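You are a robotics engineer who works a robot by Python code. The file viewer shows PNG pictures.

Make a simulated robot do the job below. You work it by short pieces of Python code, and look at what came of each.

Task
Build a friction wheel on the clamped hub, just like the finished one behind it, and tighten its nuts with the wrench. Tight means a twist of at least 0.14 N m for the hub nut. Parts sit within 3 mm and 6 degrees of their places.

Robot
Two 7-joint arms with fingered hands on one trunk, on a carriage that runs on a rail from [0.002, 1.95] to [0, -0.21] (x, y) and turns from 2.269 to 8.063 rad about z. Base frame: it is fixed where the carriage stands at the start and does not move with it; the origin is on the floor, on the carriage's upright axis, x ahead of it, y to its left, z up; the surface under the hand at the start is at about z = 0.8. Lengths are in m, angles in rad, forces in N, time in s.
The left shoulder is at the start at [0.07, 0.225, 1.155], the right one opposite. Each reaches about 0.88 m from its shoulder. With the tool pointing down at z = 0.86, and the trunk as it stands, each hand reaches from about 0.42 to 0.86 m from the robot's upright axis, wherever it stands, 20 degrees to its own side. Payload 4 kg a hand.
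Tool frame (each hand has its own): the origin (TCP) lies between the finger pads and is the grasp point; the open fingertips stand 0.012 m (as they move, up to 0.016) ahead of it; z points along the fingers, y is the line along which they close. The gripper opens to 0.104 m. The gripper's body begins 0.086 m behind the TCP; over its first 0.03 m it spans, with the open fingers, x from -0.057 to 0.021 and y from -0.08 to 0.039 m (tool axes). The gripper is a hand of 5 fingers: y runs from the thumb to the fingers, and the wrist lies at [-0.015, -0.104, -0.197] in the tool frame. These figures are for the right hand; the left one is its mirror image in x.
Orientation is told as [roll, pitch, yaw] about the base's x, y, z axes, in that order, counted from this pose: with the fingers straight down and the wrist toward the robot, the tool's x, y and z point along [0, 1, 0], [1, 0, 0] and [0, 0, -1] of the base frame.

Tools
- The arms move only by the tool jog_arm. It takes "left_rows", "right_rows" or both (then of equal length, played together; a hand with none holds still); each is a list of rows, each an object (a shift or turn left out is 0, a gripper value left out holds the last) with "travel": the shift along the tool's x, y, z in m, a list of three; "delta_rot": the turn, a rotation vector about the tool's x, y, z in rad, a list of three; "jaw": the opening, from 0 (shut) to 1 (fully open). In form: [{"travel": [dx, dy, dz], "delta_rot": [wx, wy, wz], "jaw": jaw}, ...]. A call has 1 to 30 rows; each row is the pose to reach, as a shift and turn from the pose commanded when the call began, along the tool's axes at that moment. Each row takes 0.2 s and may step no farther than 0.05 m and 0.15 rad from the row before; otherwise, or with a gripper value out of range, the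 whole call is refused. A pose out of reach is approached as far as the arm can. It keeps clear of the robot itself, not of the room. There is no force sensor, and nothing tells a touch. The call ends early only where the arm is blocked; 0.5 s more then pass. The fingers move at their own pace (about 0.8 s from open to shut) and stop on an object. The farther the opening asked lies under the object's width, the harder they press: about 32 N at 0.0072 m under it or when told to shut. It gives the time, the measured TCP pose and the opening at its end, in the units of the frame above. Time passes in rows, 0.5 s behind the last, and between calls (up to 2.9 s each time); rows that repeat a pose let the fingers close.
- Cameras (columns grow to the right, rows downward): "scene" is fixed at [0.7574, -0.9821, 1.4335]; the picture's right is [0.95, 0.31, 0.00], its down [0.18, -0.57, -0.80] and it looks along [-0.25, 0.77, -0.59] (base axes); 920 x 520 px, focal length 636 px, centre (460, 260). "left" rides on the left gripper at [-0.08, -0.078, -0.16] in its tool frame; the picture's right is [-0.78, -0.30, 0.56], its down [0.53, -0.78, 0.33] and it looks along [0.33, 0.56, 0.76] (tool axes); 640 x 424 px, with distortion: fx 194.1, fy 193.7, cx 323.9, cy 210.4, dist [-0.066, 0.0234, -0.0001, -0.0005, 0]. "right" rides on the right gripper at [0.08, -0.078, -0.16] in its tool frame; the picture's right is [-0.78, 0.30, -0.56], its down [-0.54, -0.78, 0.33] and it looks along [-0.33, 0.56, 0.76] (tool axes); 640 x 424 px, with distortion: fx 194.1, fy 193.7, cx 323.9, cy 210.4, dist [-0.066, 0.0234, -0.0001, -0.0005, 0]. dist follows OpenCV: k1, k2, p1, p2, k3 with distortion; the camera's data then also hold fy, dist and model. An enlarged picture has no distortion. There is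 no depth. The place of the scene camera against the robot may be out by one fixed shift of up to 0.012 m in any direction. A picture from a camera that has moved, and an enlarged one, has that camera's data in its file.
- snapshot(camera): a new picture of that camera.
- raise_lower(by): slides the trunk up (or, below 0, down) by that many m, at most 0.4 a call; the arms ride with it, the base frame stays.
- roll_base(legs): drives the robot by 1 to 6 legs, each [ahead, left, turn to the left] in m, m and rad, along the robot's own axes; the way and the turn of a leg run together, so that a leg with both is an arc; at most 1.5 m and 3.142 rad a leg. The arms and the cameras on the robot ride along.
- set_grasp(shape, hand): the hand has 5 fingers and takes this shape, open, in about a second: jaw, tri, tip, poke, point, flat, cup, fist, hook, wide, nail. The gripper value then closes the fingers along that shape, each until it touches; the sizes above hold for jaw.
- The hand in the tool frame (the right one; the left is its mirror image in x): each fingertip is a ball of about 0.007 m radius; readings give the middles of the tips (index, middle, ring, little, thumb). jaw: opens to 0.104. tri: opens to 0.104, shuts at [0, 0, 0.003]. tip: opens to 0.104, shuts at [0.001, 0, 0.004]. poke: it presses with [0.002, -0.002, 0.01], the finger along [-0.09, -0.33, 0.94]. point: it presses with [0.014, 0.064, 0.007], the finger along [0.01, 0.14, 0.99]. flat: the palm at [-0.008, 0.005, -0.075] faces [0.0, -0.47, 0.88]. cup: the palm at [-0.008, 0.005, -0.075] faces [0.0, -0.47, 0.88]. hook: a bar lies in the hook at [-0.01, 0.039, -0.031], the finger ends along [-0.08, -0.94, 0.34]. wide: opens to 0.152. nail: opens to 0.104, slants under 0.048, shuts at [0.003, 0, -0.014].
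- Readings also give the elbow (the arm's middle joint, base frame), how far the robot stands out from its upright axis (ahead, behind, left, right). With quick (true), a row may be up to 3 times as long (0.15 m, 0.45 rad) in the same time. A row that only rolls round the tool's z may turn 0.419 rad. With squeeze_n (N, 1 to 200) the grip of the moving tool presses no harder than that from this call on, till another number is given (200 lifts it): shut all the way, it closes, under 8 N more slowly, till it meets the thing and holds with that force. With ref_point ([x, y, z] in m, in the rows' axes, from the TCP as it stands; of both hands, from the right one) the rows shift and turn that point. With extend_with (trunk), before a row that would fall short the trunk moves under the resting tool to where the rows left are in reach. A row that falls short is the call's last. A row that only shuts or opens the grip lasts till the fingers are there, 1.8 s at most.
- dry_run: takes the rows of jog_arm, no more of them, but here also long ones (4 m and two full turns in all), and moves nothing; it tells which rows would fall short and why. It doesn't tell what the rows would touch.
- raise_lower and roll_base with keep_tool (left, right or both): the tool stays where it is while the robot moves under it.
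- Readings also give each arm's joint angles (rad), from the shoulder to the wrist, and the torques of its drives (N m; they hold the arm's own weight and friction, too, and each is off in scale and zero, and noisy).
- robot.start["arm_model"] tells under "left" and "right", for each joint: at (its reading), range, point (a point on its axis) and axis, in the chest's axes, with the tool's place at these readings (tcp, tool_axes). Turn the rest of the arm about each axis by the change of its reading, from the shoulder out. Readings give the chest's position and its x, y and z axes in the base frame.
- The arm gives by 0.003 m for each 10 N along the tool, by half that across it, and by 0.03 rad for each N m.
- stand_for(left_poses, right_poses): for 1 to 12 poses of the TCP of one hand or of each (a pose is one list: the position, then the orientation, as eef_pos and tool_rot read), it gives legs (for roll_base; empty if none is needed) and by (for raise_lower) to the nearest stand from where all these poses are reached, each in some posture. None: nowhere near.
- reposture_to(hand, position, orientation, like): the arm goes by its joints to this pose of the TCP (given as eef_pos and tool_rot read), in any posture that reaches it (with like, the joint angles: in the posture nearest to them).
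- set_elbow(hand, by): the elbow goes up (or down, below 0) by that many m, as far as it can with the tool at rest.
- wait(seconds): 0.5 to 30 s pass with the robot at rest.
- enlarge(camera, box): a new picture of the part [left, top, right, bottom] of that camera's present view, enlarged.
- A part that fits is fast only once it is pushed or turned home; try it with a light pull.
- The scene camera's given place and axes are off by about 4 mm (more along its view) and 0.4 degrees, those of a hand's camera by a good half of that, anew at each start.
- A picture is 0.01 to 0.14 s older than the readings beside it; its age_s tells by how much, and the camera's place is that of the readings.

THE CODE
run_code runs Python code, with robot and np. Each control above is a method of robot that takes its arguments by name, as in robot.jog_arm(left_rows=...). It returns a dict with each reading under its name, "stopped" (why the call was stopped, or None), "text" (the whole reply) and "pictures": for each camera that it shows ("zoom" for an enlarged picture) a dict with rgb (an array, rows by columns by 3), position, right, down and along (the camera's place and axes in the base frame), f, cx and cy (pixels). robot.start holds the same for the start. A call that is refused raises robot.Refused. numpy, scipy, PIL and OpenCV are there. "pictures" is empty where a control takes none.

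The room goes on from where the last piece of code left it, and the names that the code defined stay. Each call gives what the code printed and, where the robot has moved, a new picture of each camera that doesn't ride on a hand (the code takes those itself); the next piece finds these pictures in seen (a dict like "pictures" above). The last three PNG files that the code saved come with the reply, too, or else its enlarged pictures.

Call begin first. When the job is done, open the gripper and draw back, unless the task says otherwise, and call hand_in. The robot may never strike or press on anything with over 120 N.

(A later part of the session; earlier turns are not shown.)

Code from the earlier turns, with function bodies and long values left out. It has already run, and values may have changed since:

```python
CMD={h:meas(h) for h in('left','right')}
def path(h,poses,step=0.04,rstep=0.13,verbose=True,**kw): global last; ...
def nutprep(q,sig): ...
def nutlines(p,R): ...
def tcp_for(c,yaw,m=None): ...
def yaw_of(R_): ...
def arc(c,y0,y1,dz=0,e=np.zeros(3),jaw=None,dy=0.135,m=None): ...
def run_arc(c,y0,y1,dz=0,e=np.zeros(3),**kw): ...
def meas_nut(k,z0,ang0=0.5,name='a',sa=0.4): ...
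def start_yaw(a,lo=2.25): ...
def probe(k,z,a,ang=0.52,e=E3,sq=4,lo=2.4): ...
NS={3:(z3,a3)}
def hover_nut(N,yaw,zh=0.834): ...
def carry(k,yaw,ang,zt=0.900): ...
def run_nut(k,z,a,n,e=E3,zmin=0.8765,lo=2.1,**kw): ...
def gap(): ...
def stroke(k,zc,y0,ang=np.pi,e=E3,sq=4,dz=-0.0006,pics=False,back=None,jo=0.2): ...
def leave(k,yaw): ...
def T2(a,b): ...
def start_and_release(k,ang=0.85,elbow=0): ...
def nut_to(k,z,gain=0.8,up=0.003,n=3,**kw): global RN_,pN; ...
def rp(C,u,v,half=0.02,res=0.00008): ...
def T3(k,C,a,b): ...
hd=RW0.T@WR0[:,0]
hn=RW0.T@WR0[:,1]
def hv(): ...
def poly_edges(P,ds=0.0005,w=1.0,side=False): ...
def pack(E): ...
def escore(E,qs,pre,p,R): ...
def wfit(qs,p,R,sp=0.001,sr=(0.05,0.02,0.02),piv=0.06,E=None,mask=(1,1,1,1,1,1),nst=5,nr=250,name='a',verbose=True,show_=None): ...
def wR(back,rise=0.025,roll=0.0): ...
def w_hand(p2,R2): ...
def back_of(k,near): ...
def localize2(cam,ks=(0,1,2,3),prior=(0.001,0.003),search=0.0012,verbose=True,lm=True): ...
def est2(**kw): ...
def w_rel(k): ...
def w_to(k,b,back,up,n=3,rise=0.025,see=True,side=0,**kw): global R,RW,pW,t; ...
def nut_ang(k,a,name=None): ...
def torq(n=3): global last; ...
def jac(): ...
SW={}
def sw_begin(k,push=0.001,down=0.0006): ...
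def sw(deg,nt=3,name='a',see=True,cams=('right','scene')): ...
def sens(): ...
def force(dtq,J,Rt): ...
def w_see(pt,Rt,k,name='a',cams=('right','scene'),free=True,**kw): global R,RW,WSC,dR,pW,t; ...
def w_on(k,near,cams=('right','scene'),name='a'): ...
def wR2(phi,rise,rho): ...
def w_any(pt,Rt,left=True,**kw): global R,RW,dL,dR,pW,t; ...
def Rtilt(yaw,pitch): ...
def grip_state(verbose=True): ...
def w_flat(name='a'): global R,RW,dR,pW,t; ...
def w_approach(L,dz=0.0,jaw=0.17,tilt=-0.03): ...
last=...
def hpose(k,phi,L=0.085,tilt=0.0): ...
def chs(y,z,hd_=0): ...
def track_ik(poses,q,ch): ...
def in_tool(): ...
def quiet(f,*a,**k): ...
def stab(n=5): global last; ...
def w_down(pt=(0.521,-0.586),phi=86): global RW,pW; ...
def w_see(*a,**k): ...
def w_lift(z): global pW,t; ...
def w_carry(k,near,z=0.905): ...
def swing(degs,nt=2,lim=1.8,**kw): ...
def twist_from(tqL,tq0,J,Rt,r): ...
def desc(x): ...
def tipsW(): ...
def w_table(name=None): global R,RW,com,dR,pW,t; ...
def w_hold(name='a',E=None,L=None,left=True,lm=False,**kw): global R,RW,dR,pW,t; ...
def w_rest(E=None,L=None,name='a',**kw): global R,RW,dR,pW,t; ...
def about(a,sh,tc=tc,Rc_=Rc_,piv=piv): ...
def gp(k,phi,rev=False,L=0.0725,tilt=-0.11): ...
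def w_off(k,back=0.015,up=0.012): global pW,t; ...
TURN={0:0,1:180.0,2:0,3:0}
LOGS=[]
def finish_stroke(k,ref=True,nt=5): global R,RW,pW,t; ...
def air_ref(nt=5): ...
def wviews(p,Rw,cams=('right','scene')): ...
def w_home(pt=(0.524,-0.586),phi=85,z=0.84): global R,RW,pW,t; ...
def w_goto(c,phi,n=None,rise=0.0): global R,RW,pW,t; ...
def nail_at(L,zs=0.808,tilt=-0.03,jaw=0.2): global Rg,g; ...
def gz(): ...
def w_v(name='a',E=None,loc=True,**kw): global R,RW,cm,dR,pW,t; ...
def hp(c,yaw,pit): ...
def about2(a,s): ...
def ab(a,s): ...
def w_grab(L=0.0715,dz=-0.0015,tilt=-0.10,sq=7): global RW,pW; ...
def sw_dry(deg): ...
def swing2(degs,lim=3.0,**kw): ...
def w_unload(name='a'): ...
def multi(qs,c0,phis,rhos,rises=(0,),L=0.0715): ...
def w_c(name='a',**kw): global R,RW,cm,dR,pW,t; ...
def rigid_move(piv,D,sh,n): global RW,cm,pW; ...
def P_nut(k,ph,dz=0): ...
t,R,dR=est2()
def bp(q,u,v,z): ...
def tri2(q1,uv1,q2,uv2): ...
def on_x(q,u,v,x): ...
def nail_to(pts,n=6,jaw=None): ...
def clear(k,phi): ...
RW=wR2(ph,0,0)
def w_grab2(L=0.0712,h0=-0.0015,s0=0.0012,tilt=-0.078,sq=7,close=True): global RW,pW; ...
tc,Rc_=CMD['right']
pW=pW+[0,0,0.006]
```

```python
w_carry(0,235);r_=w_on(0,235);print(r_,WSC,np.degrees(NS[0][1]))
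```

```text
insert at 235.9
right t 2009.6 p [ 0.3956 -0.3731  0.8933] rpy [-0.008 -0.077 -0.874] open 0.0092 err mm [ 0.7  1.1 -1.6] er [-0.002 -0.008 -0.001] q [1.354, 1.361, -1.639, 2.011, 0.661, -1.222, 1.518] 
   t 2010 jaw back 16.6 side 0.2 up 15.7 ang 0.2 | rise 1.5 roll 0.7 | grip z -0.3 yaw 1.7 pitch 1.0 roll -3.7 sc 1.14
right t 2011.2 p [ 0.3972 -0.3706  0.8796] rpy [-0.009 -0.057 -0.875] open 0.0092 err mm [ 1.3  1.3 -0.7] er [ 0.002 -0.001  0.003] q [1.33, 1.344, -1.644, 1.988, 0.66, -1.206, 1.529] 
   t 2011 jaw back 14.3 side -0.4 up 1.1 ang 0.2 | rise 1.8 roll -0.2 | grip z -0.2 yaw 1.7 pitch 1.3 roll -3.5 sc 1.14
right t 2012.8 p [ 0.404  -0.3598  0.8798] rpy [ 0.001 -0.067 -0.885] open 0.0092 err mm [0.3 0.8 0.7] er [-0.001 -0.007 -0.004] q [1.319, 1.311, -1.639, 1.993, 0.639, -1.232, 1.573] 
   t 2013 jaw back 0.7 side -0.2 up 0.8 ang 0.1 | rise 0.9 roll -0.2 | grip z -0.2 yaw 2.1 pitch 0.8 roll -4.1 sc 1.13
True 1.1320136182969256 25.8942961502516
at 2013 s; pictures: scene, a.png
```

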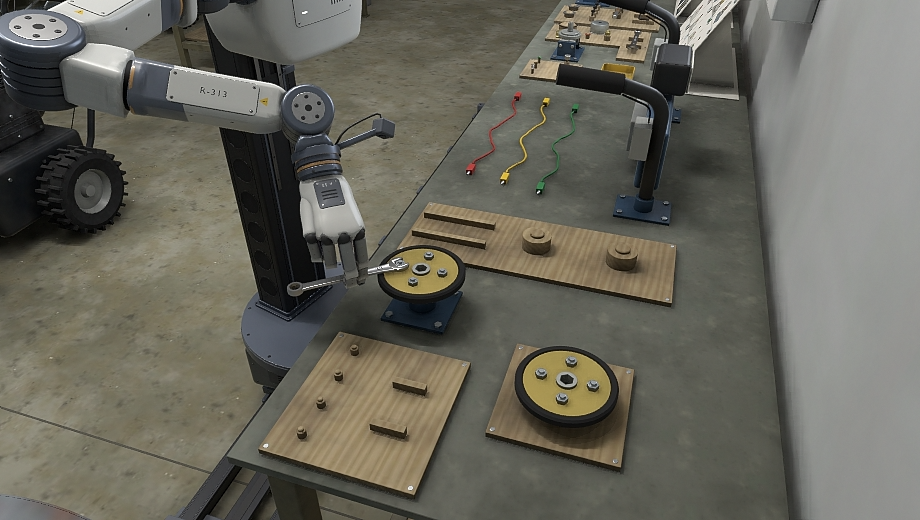

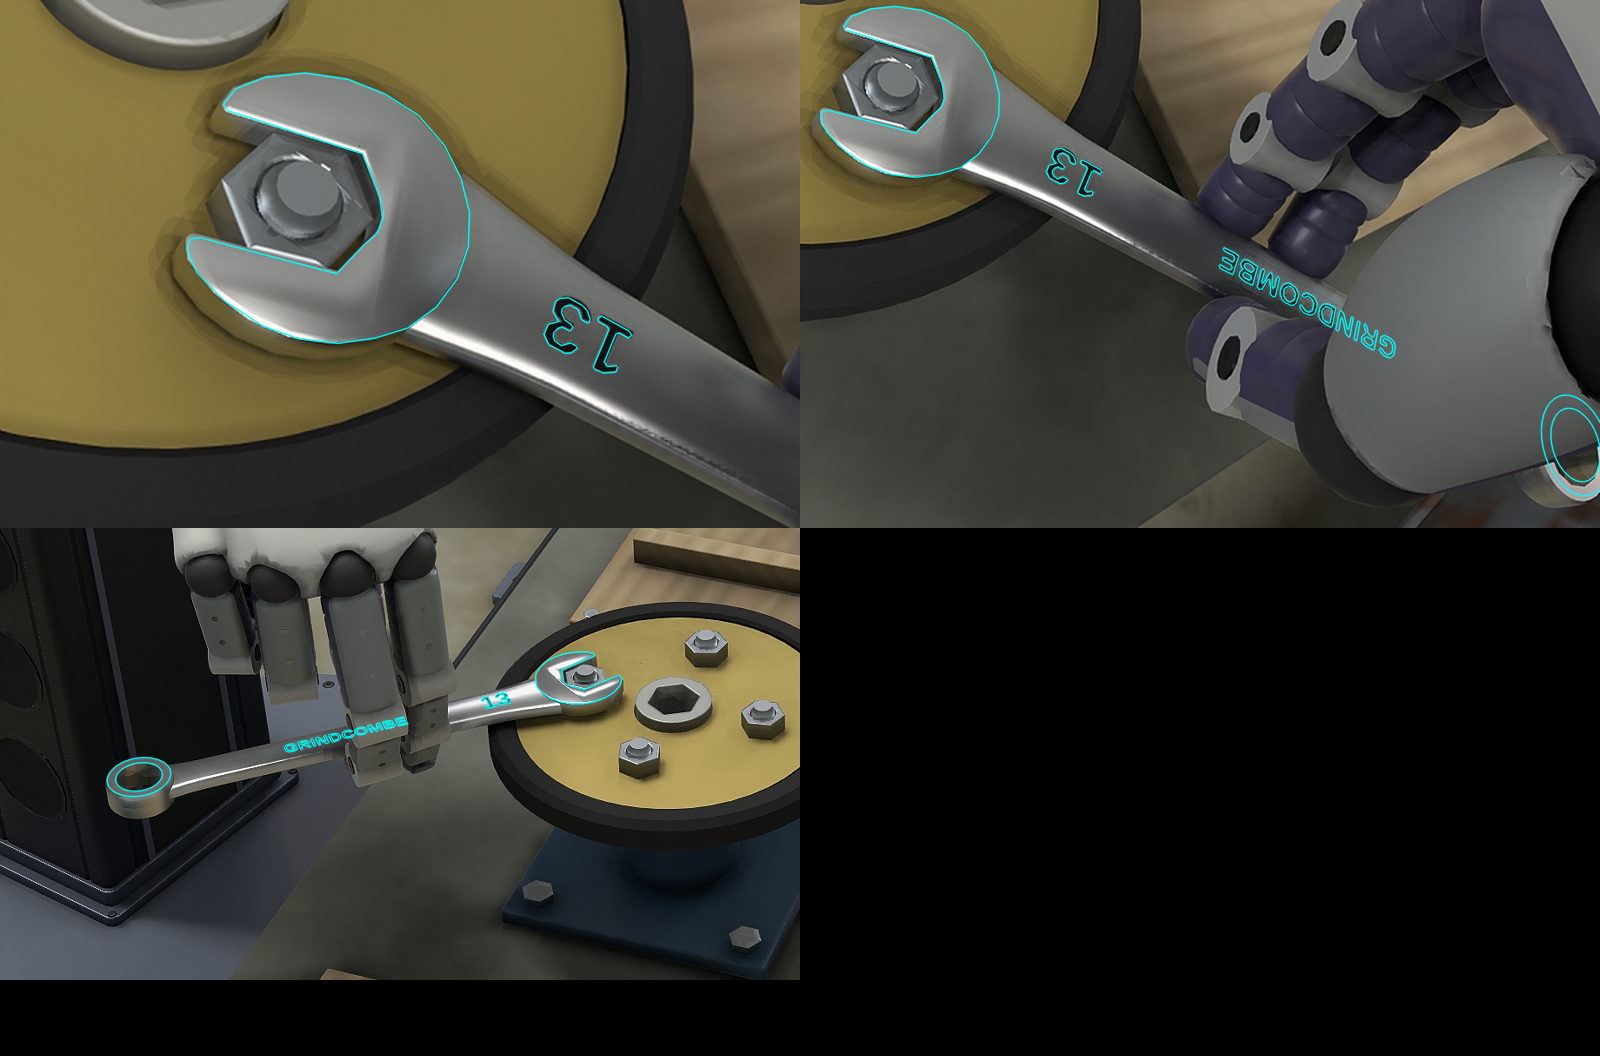

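```python
def swing3(degs,lim=3.0,zlim=0.0005,**kw):
    for dg in degs:
        sw(dg,nt=1,**kw);r_=SW['log'][-1];Rw=R.T@RW;z=(R.T@(pW+RW@hd*0.0725-t))[2]
        if dg-r_['wrench']>lim or pW[2]>0.8752+0.0024 or z>zlim or abs(np.degrees(-(Rw@hn)[2])+3.5)>6 or WSC<0.8: print('stop');return False
    return True
sw_begin(0)
if sw_dry(85): swing3([11,22,33,44,55],lim=2.6)
gz()
```

```text
85 every row is in reach
   t 2016 jaw back 0.7 side -0.3 up 0.6 ang -10.5 | rise 0.7 roll -0.2 | grip z -0.0 yaw 2.6 pitch 0.7 roll -4.0 sc 1.18
== cmd 11.0 hand 11.1 wrench 10.6 nut 9.0 tq [10.72  2.1   8.72  1.32 -0.36  0.1   0.03] sd [0.06 0.12 0.08 0.16 0.08 0.01 0.02] tips [ 10.9  11.6 -13. ] lag mm 0.5
   t 2019 jaw back 0.6 side -0.3 up 0.5 ang -21.4 | rise 0.1 roll -0.3 | grip z -0.4 yaw 2.5 pitch 0.2 roll -3.9 sc 1.18
== cmd 22.0 hand 22.0 wrench 21.5 nut 19.4 tq [11.4   1.84  8.52  0.86 -0.38 -0.06  0.02] sd [0.54 0.29 0.   0.19 0.05 0.02 0.02] tips [ 10.9  11.6 -13. ] lag mm 0.8
   t 2022 jaw back 0.7 side 0.3 up 0.5 ang 27.9 | rise 0.1 roll -0.0 | grip z -0.2 yaw 2.8 pitch -0.1 roll -3.4 sc 1.15
== cmd 33.0 hand 32.9 wrench 32.1 nut 32.2 tq [12.5   2.24  8.63  0.69 -0.42 -0.21  0.08] sd [0.12 0.03 0.11 0.08 0.07 0.   0.02] tips [ 10.9  11.6 -13. ] lag mm 1.1
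   t 2025 jaw back 0.7 side 0.1 up 0.4 ang 17.6 | rise 0.0 roll -0.2 | grip z -0.3 yaw 3.6 pitch 0.1 roll -3.8 sc 1.13
== cmd 44.0 hand 44.0 wrench 42.4 nut 40.0 tq [12.94  1.1   8.59  1.28 -0.18 -0.12  0.06] sd [0.12 0.03 0.24 0.16 0.   0.01 0.02] tips [ 11.9  11.6 -11.8] lag mm 1.7
   t 2028 jaw back 0.8 side -0.0 up 0.4 ang 6.6 | rise 0.4 roll -0.1 | grip z -0.2 yaw 3.6 pitch 0.2 roll -3.5 sc 1.08
== cmd 55.0 hand 55.0 wrench 53.5 nut 49.8 tq [14.38  0.58  8.61  1.38 -0.05 -0.24  0.05] sd [0.21 0.04 0.17 0.24 0.04 0.04 0.  ] tips [ 11.9  11.6 -12.1] lag mm 1.7
   t 2028 grip z -0.2 yaw 3.6 pitch 0.2 roll -3.5 tips [[64.1, 14.0, -0.6], [80.6, 12.7, -1.6], [69.7, -10.5, 0.6]]
at 2028 s; pictures: scene, a.png
```

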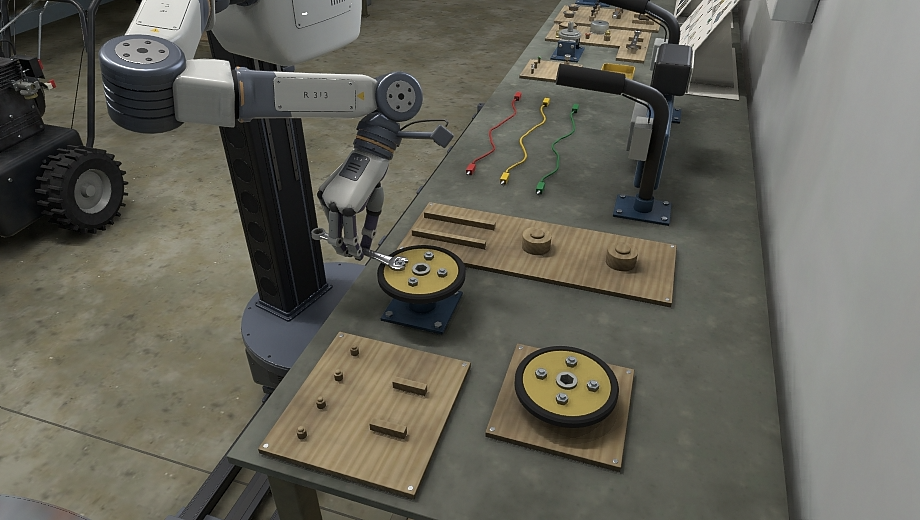

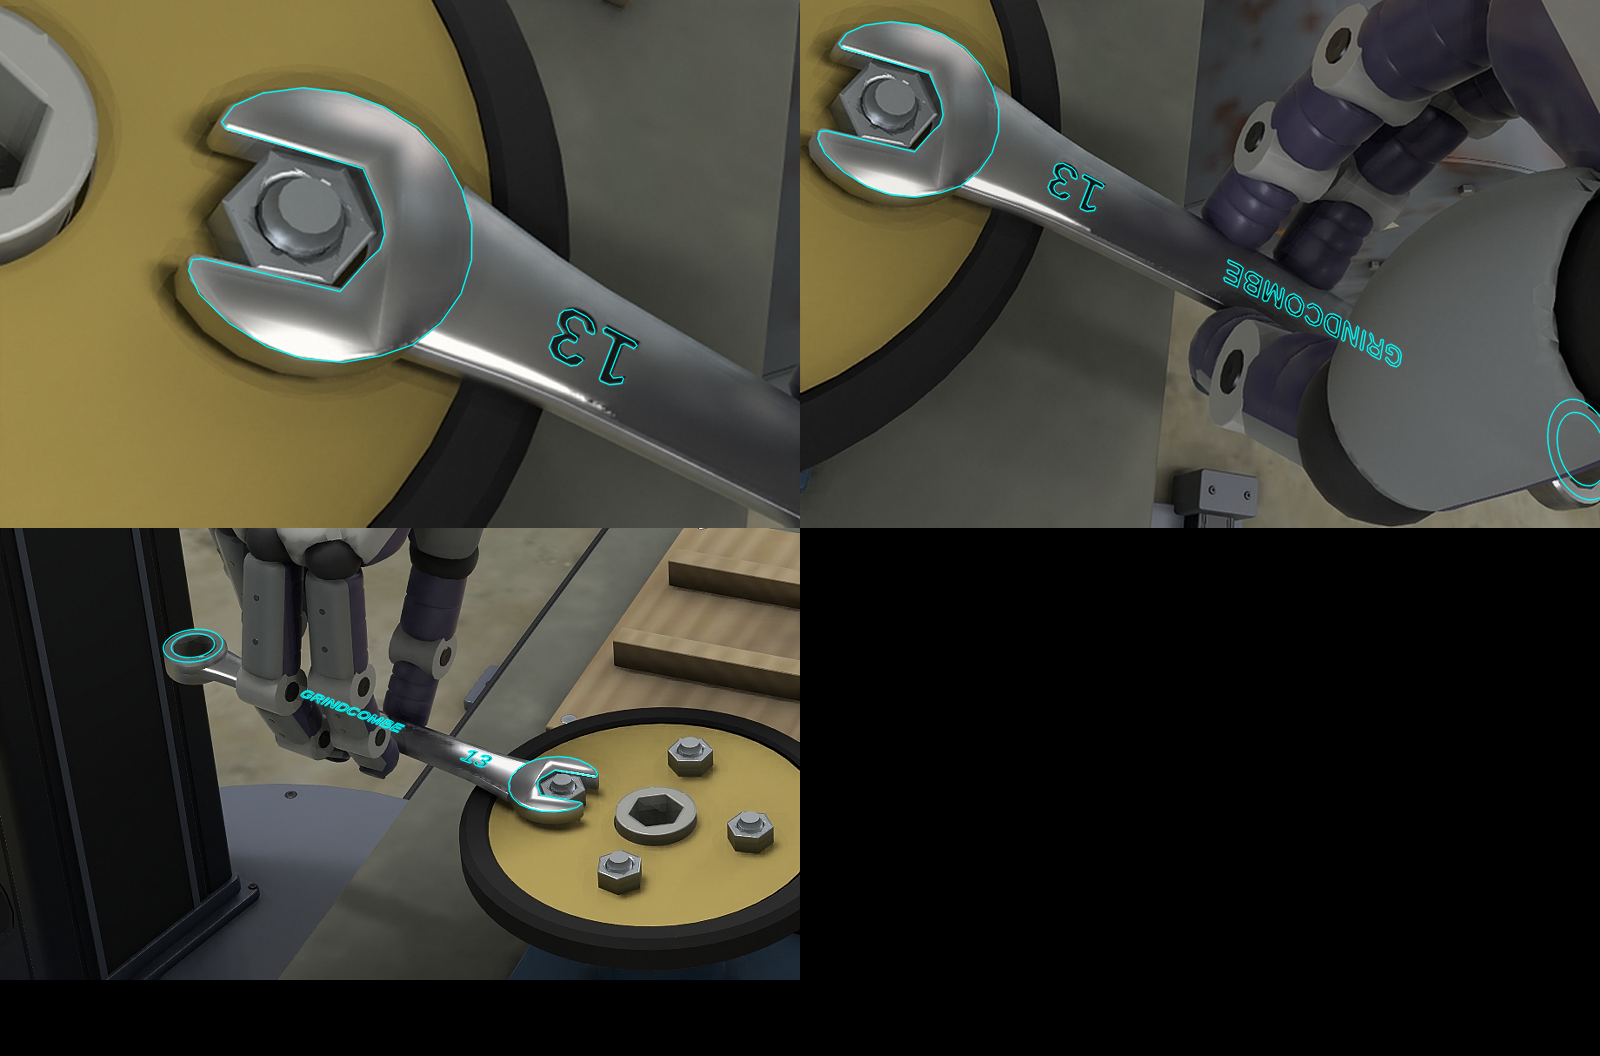

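```python
swing3([66,76,85],lim=2.4);gz()
```

```text
t 2031 jaw back 0.8 side -0.1 up 0.3 ang -4.3 | rise 0.7 roll 0.3 | grip z -0.5 yaw 3.4 pitch 0.3 roll -3.4 sc 1.07
== cmd 66.0 hand 65.7 wrench 64.4 nut 61.3 tq [14.84 -0.62  8.98  0.43  0.08 -0.15  0.02] sd [0.34 0.03 0.39 0.27 0.02 0.02 0.03] tips [ 11.9  11.6 -12.1] lag mm 1.8
   t 2034 jaw back 0.8 side -0.1 up 0.3 ang -14.2 | rise 0.7 roll 0.0 | grip z -0.3 yaw 3.7 pitch 0.4 roll -3.4 sc 1.08
== cmd 76.0 hand 75.9 wrench 74.3 nut 69.3 tq [15.44 -1.88  8.7  -0.64  0.16 -0.32 -0.02] sd [0.44 0.04 0.11 0.14 0.01 0.03 0.02] tips [ 10.4  11.6 -12.7] lag mm 2.3
   t 2037 jaw back 0.8 side -0.3 up 0.4 ang -22.8 | rise 0.6 roll -0.4 | grip z -0.3 yaw 4.2 pitch 0.1 roll -4.1 sc 1.11
== cmd 85.0 hand 85.0 wrench 82.9 nut 79.0 tq [16.72 -2.14  8.8  -1.27  0.11 -0.03  0.04] sd [0.16 0.14 0.02 0.02 0.   0.04 0.01] tips [ 10.4  11.6 -12.9] lag mm 2.6
   t 2037 grip z -0.3 yaw 4.2 pitch 0.1 roll -4.1 tips [[63.3, 12.7, -1.5], [80.3, 12.7, -1.5], [69.3, -11.1, -1.9]]
at 2037 s; pictures: scene, a.png
```

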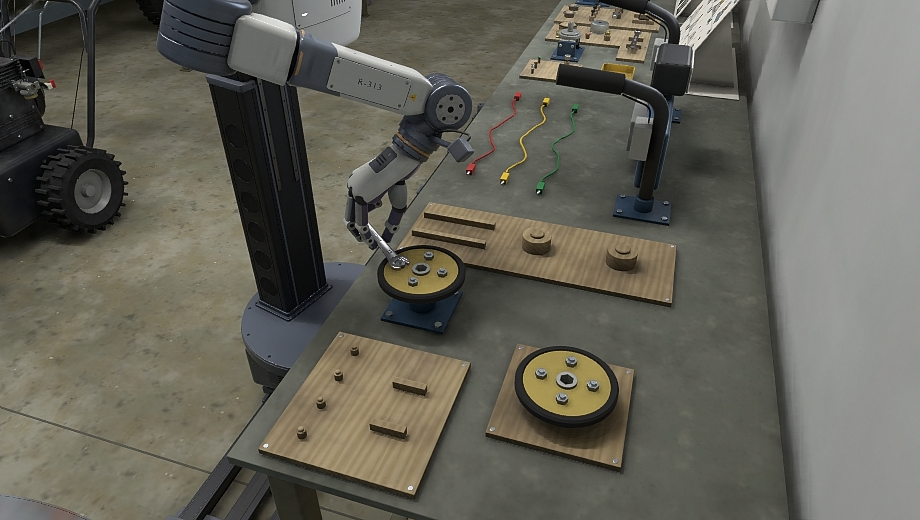

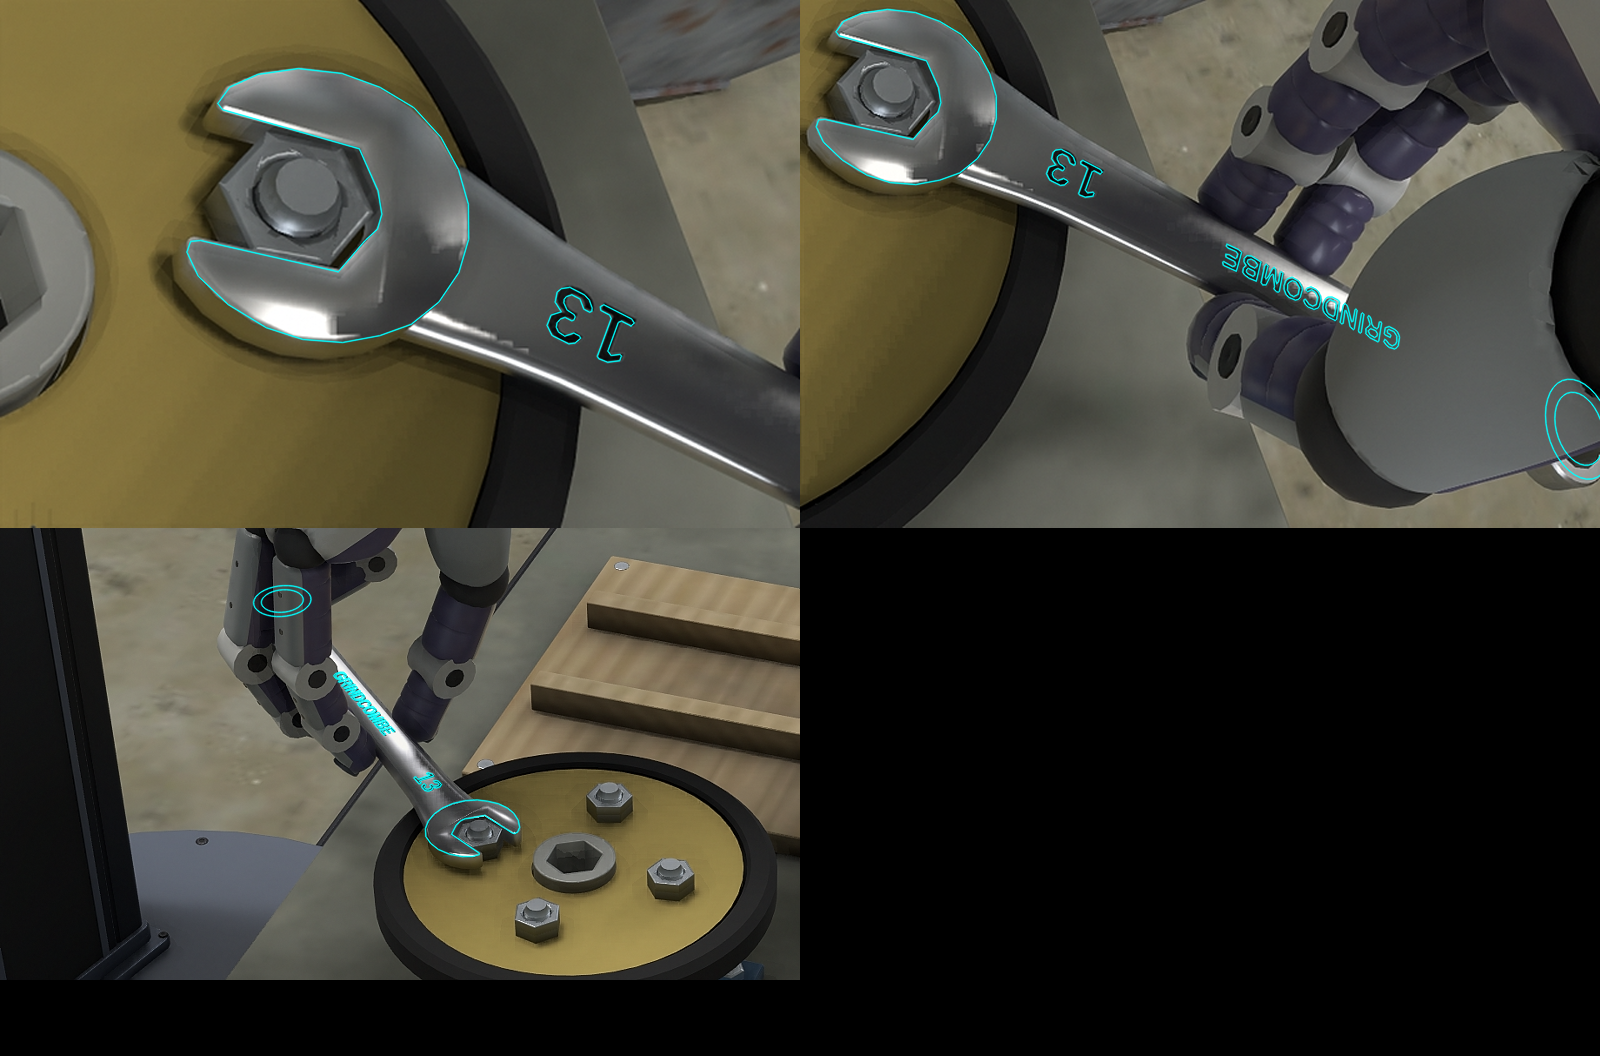

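```python
if sw_dry(95): swing3([93],lim=3.0)
res0=finish_stroke(0,ref=True,nt=5);print(res0,WSC);gz()
```

```text
95 every row is in reach
   t 2040 jaw back 0.6 side -0.4 up 0.4 ang -29.9 | rise 0.4 roll -1.4 | grip z -0.5 yaw 5.1 pitch 0.1 roll -5.1 sc 1.10
== cmd 93.0 hand 93.0 wrench 90.0 nut 86.1 tq [18.1  -2.76  7.62 -3.54  0.27 -0.04 -0.04] sd [0.03 0.3  0.43 0.1  0.06 0.04 0.01] tips [ 12.3  13.2 -12.4] lag mm 3.4
stop
loaded [18.05 -2.51  7.6  -3.5   0.18  0.03 -0.02]
   jaw ahead of nut 3.8, wrench lag 3.0
   t 2044 jaw back 0.4 side -0.5 up 0.4 ang -26.5 | rise 0.4 roll 0.2 | grip z -0.3 yaw 1.8 pitch 0.4 roll -3.3 sc 1.19
== cmd 86.2 hand 86.2 wrench 86.5 nut 86.5 tq [17.4  -0.48  6.38 -2.95 -0.38 -0.76  0.09] sd [0. 0. 0. 0. 0. 0. 0.] tips [ 10.9  11.  -13.2] lag mm 0.7
   jaw ahead of nut -0.0, wrench lag -0.3
   t 2045 jaw back 3.3 side -0.0 up -0.5 ang 0.0 | rise 1.3 roll 0.4 | grip z -0.1 yaw 1.6 pitch 1.1 roll -3.0 sc 1.13
   t 2048 jaw back 14.9 side -1.9 up 9.7 ang 1.8 | rise 2.1 roll 1.2 | grip z 0.1 yaw 3.3 pitch 1.9 roll -2.3 sc 1.16
nut now 59.4, total 150
free   [16.85 -1.3   5.72 -3.44  0.06 -0.98  0.02]
   t 2054 jaw back -0.7 side -2.5 up 18.0 ang -3.6 | rise -0.9 roll -1.4 | grip z 0.0 yaw 4.5 pitch -1.3 roll -4.9 sc 1.10
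force tool [-0.22 -4.92 -0.29] twist 0.350 +- 0.013 N m resid [ 0.31  0.28 -0.11  0.25  0.    0.07  0.03]
0.34954725221801425 1.1024354414235003
   t 2054 grip z 0.0 yaw 4.5 pitch -1.3 roll -4.9 tips [[63.7, 14.0, -1.0], [80.1, 14.1, -0.1], [70.1, -10.8, -1.8]]
at 2054 s; pictures: scene, a.png
```

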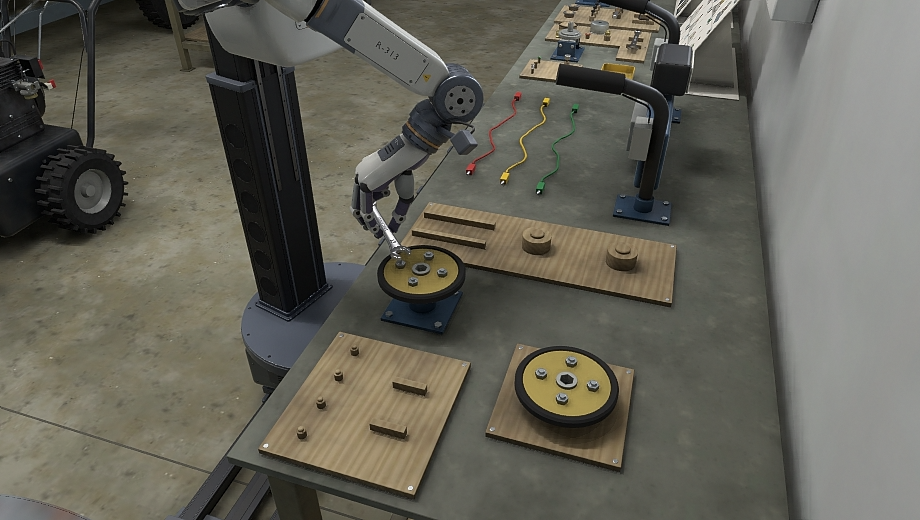

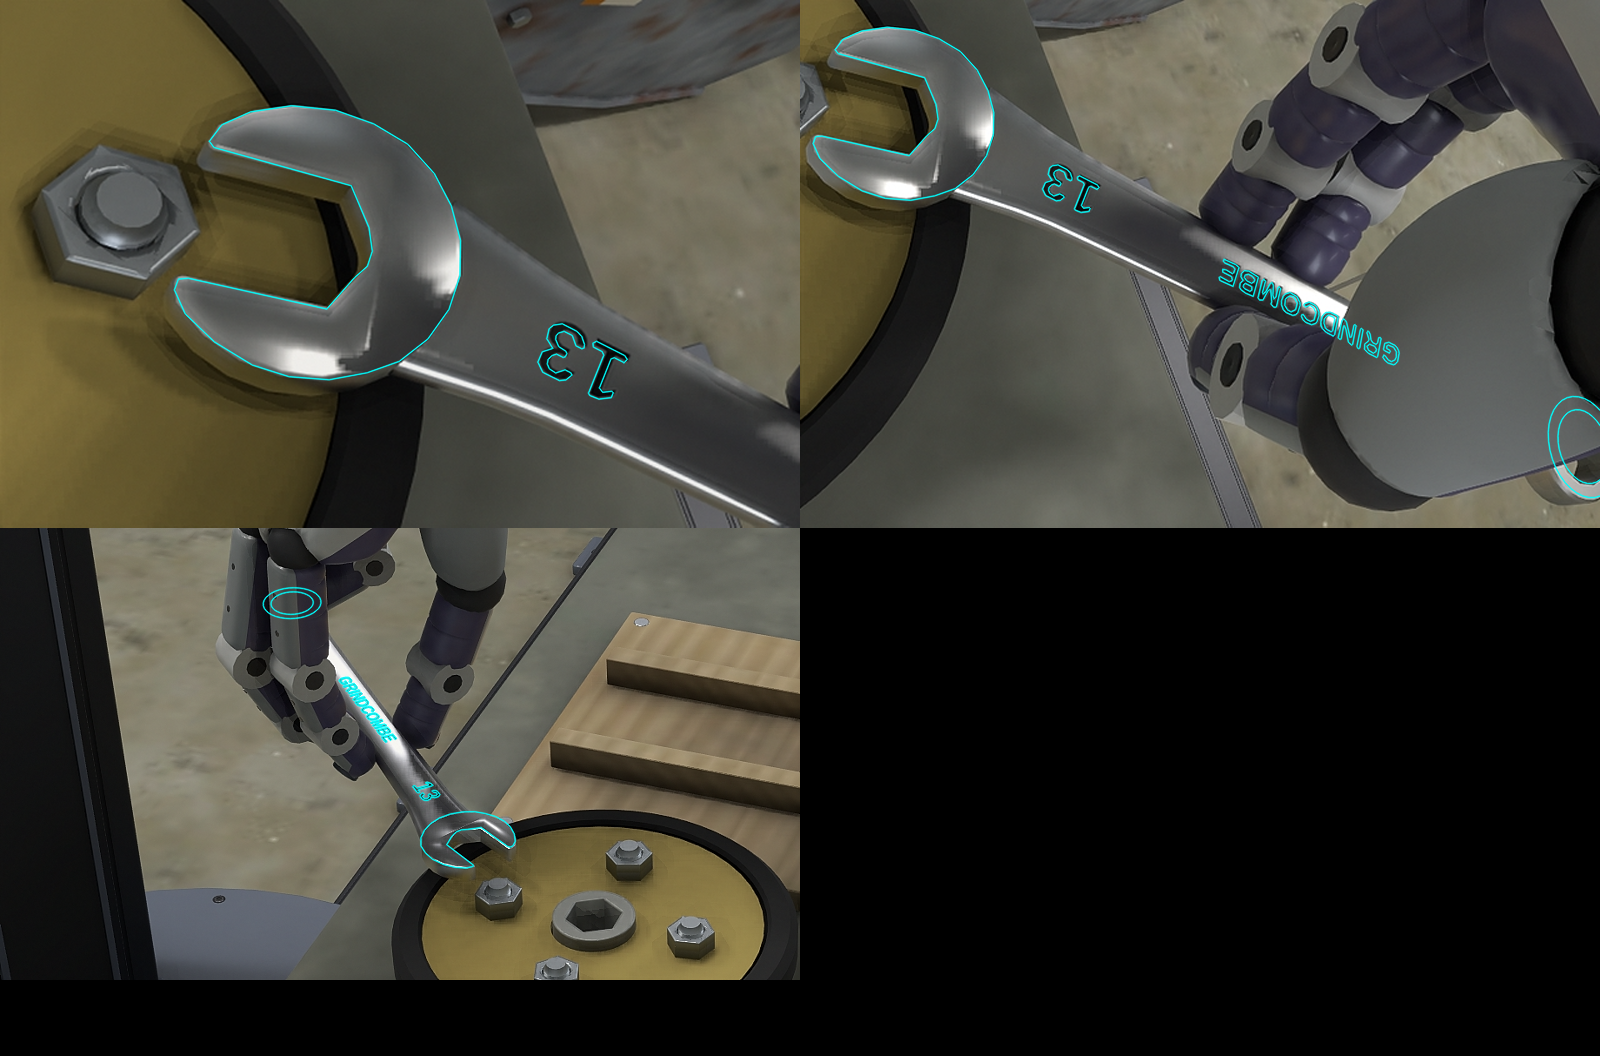

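```python
ok=w_goto((0.452,-0.345,0.908),205,n=16)
if ok: ok=w_goto((0.527,-0.511,0.900),267,n=14)
if ok:
    w_lift(0.838);quiet(w_flat);gz();print(pW)
```

```text
right t 2057.7 p [ 0.4565 -0.3454  0.9099] rpy [-0.014 -0.088 -1.219] open 0.0089 err mm [ 1.   0.4 -0.6] er [ 0.    -0.005 -0.002] q [1.799, 0.981, -2.131, 1.822, 0.883, -1.424, 1.965] 
right t 2061.2 p [ 0.5294 -0.5078  0.9022] rpy [-0.017 -0.093 -0.135] open 0.0104 err mm [-0.7  1.1 -0.3] er [ 0.001 -0.007 -0.   ] q [1.588, 1.051, -1.92, 0.99, 1.991, -0.579, -0.349] 
   t 2062 grip z -0.3 yaw 2.3 pitch 1.0 roll -4.1 tips [[62.4, 14.9, -0.9], [80.3, 13.5, -0.8], [70.4, -9.9, -0.9]]
[ 0.535  -0.4389  0.8351]
at 2062 s; pictures: scene, a.png
```

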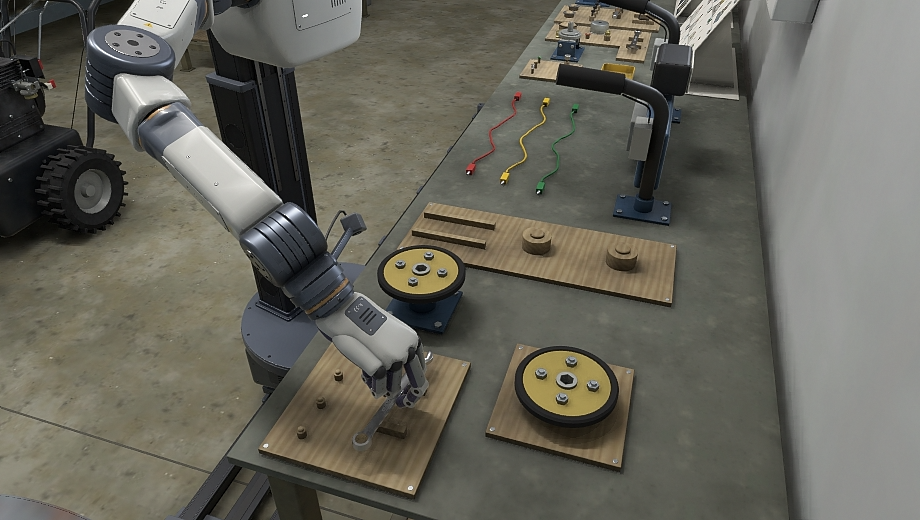

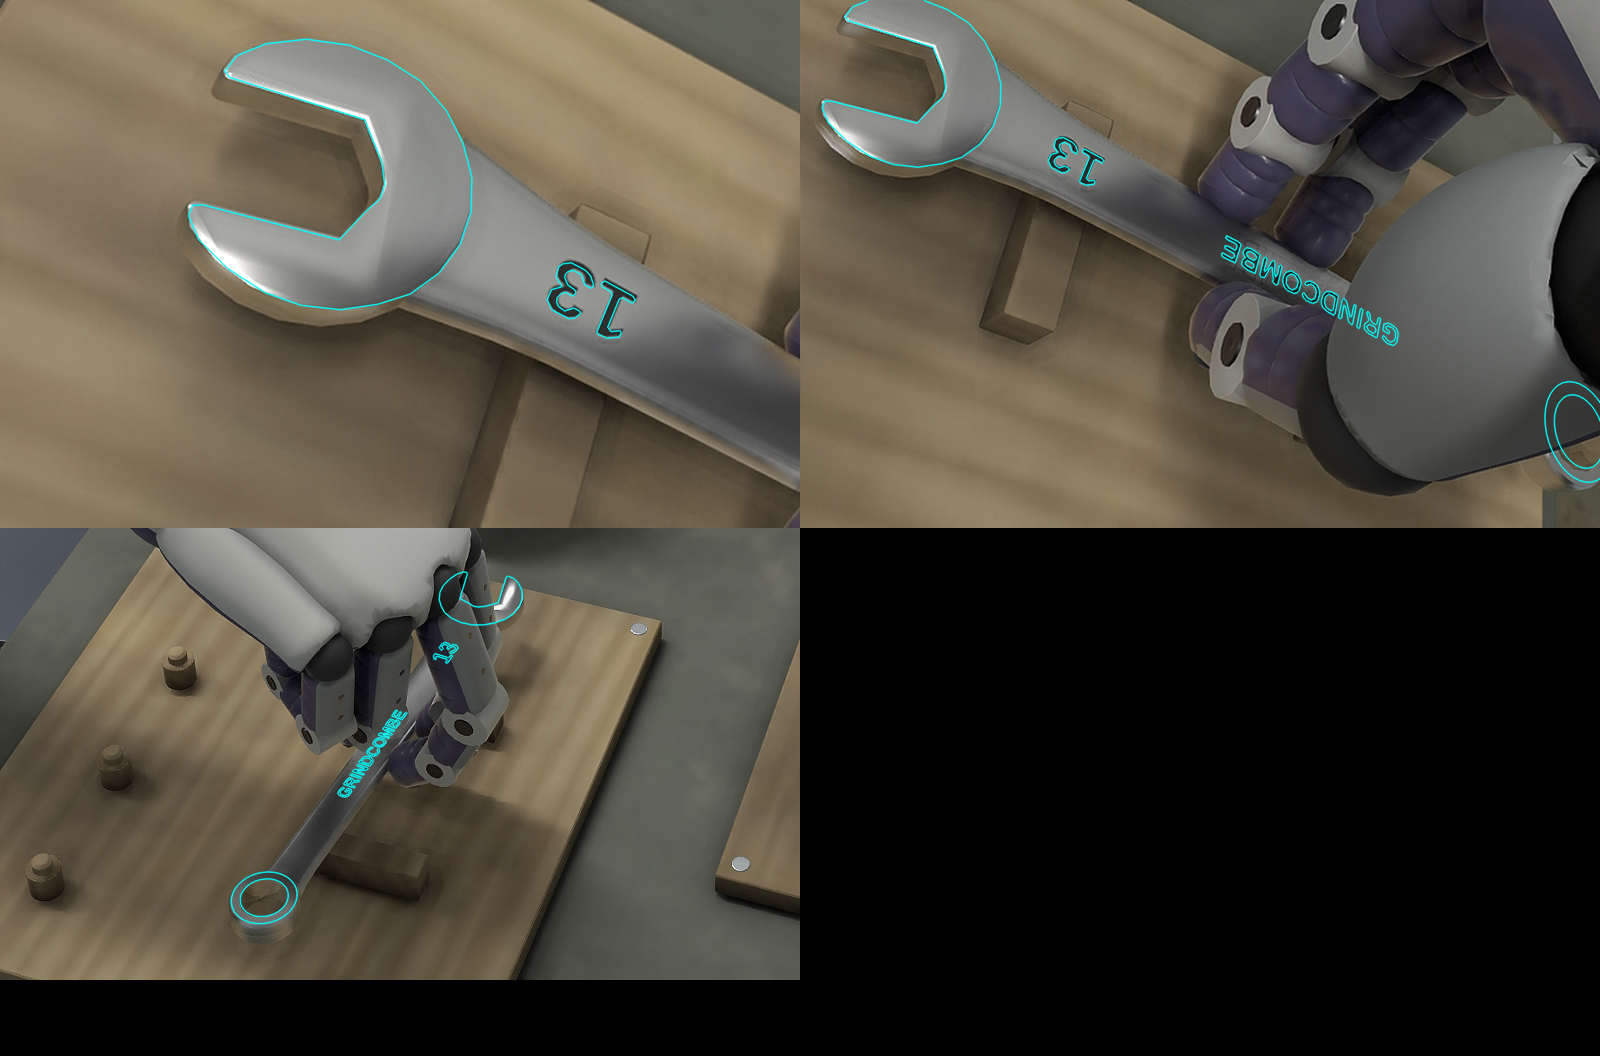

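```python
w_down(pt=(0.532,-0.439),phi=-92);gz();print(pW)
tc,Rc_=CMD['right'];path('right',[(tc,Rc_,0.25,1),(tc+[0,0,0.02],Rc_,None,3),(tc+[-0.01,0.03,0.11],Rc_,None,5)])
print(NS,TURN)
```

```text
t 2065 grip z 0.0 yaw 2.0 pitch 1.3 roll -3.1 tips [[62.3, 19.8, -0.3], [80.5, 19.9, -0.3], [70.4, -15.9, -1.7]]
[ 0.5321 -0.4376  0.825 ]
right t 2067.6 p [ 0.5227 -0.4794  0.938 ] rpy [ 0.019 -0.066 -0.071] open 0.0249 err mm [ 0.9 -0.2  0.1] er [-0.001 -0.006  0.002] q [1.644, 1.103, -1.862, 1.103, 1.923, -0.698, -0.305] 
{3: (np.float64(0.8748794158308593), np.float64(0.2806377448287244)), 1: (np.float64(0.8748323472190923), np.float64(0.8369182988295318)), 2: (np.float64(0.8749173748529787), np.float64(0.67283758160082)), 0: (np.float64(0.875176746070101), np.float64(1.0370071312634734))} {0: np.float64(150.01699321648505), 1: 180.0, 2: np.float64(115.78067464885075), 3: np.float64(142.44371793421436)}
at 2068 s; pictures: scene, a.png
```

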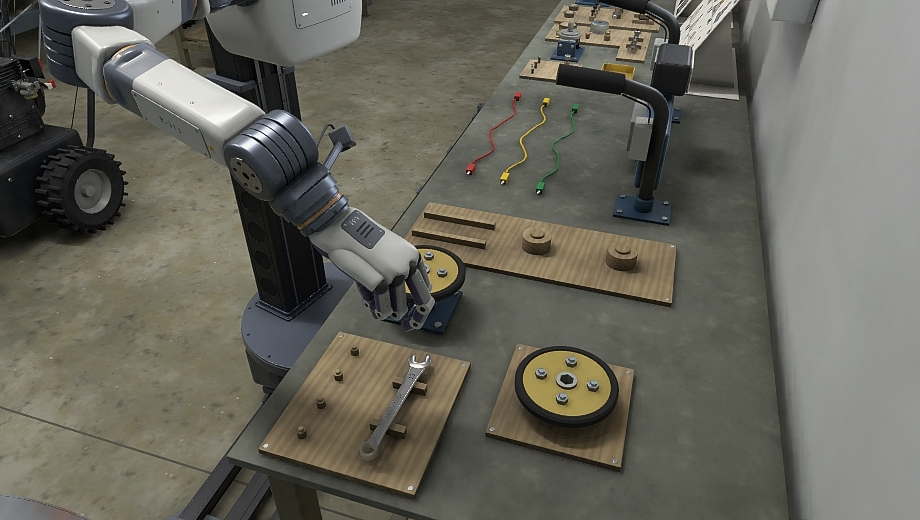

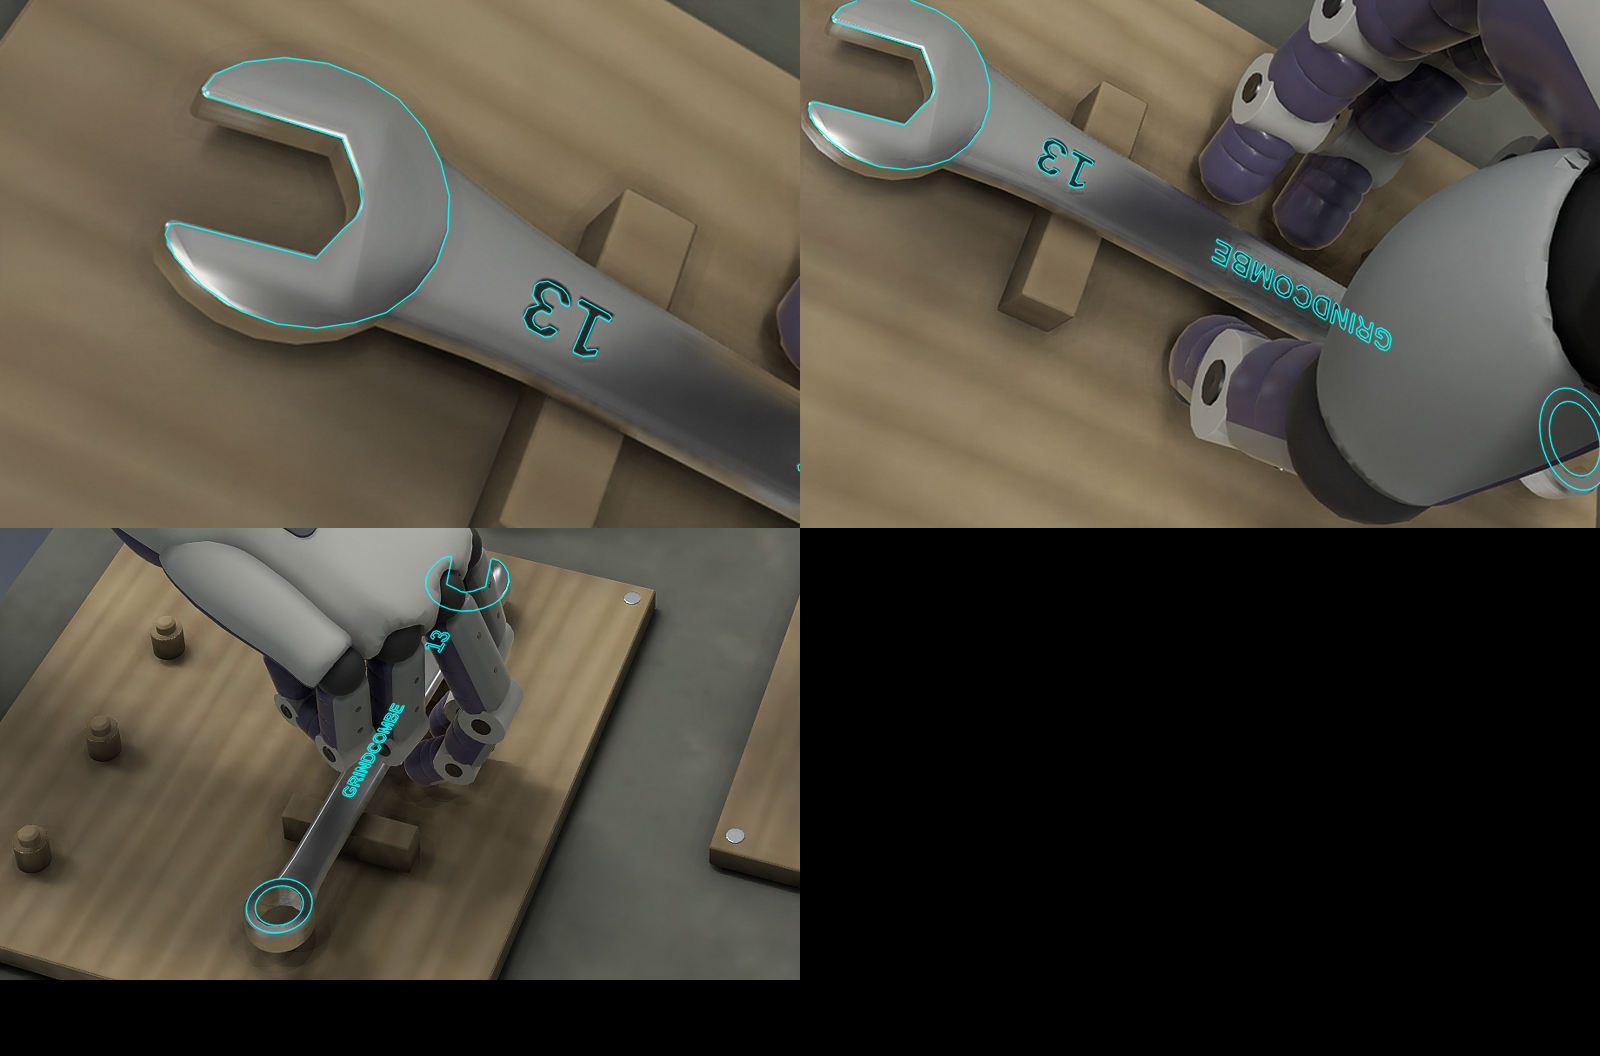

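```python
for k,lg in LOGS:
    print('nut',k,[(round(r_.get('cmd',r_.get('deg',0)),0),round(r_['wrench'],1),round(r_['nut'],1)) for r_ in lg])
print(LOGS[-1][1][-1].keys())
tc,Rc_=CMD['right'];path('right',[(np.array([0.47,-0.43,0.95]),Rtilt(0.0,-0.07),None,5)])
t,R,dR=est2();dL=quiet(localize2,'left',prior=(0.003,0.006),search=0.003)
for k in range(4):
    z,a=quiet(meas_nut,k,0.8749,NS[k][1],name='n%d'%k,sa=0.1);print(k,'z %.5f ang %.1f (was %.1f)'%(z,np.degrees(a),np.degrees(NS[k][1])))
```

```text
nut 2 [(4, np.float64(4.3), np.float64(2.4)), (12, np.float64(12.4), np.float64(10.7)), (20, np.float64(20.3), np.float64(18.5)), (28, np.float64(28.1), np.float64(27.1)), (36, np.float64(36.4), np.float64(34.6)), (44, np.float64(43.5), np.float64(41.1)), (52, np.float64(51.7), np.float64(49.4)), (60, np.float64(59.1), np.float64(56.7)), (68, np.float64(67.3), np.float64(65.1)), (76, np.float64(74.9), np.float64(72.8)), (84, np.float64(82.7), np.float64(79.5)), (92, np.float64(90.3), np.float64(87.1)), (100, np.float64(98.1), np.float64(95.2)), (108, np.float64(105.7), np.float64(103.1)), (116, np.float64(114.2), np.float64(110.5)), (122, np.float64(119.6), np.float64(115.8))]
nut 3 [(4, np.float64(4.4), np.float64(2.3)), (12, np.float64(12.1), np.float64(10.1)), (22, np.float64(22.7), np.float64(20.7)), (32, np.float64(31.8), np.float64(29.4)), (42, np.float64(41.9), np.float64(38.2)), (52, np.float64(51.8), np.float64(49.2)), (62, np.float64(62.0), np.float64(59.7)), (72, np.float64(71.6), np.float64(68.9)), (80, np.float64(79.0), np.float64(75.6))]
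nut 3 [(4, np.float64(3.6), np.float64(1.5)), (12, np.float64(11.2), np.float64(8.8)), (20, np.float64(19.1), np.float64(18.2)), (28, np.float64(27.0), np.float64(23.7)), (36, np.float64(35.3), np.float64(33.5)), (44, np.float64(42.7), np.float64(40.6)), (52, np.float64(50.4), np.float64(47.9)), (59, np.float64(56.7), np.float64(53.8)), (66, np.float64(63.6), np.float64(60.7)), (73, np.float64(70.4), np.float64(66.8))]
nut 0 [(4, np.float64(4.3), np.float64(3.4)), (18, np.float64(18.2), np.float64(15.9)), (34, np.float64(32.3), np.float64(34.2)), (45, np.float64(45.4), np.float64(44.6)), (56, np.float64(56.1), np.float64(55.8)), (66, np.float64(66.2), np.float64(63.9))]
nut 0 [(11, np.float64(10.6), np.float64(9.0)), (22, np.float64(21.5), np.float64(19.4)), (33, np.float64(32.1), np.float64(32.2)), (44, np.float64(42.4), np.float64(40.0)), (55, np.float64(53.5), np.float64(49.8)), (66, np.float64(64.4), np.float64(61.3)), (76, np.float64(74.3), np.float64(69.3)), (85, np.float64(82.9), np.float64(79.0)), (93, np.float64(90.0), np.float64(86.1))]
dict_keys(['deg', 'hand', 'wrench', 'nut', 'tq', 'q', 'J', 'tips', 'err'])
right t 2069.0 p [ 0.4701 -0.4307  0.9485] rpy [ 0.    -0.072 -0.001] open 0.0249 err mm [ 0.1 -0.7 -1.5] er [-0.    -0.002 -0.001] q [1.71, 1.304, -1.885, 1.482, 1.707, -0.681, -0.124] 
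right nuts 0:0.38/0.10 1:0.38/0.07 2:0.36/0.03 3:0.37/0.04 d [-0.2 -0.1 -0.  -0.3 -0.1 -0. ]
  true-cmd mm [-1.   1.  -0.9] rot [ 0.003 -0.002 -0.002]
0 z 0.87361 ang 4.6 (was 59.4)
1 z 0.87481 ang 47.7 (was 48.0)
2 z 0.87494 ang 38.8 (was 38.6)
3 z 0.87492 ang 16.2 (was 16.1)
at 2069 s; pictures: scene, n1.png, n2.png, n3.png
```

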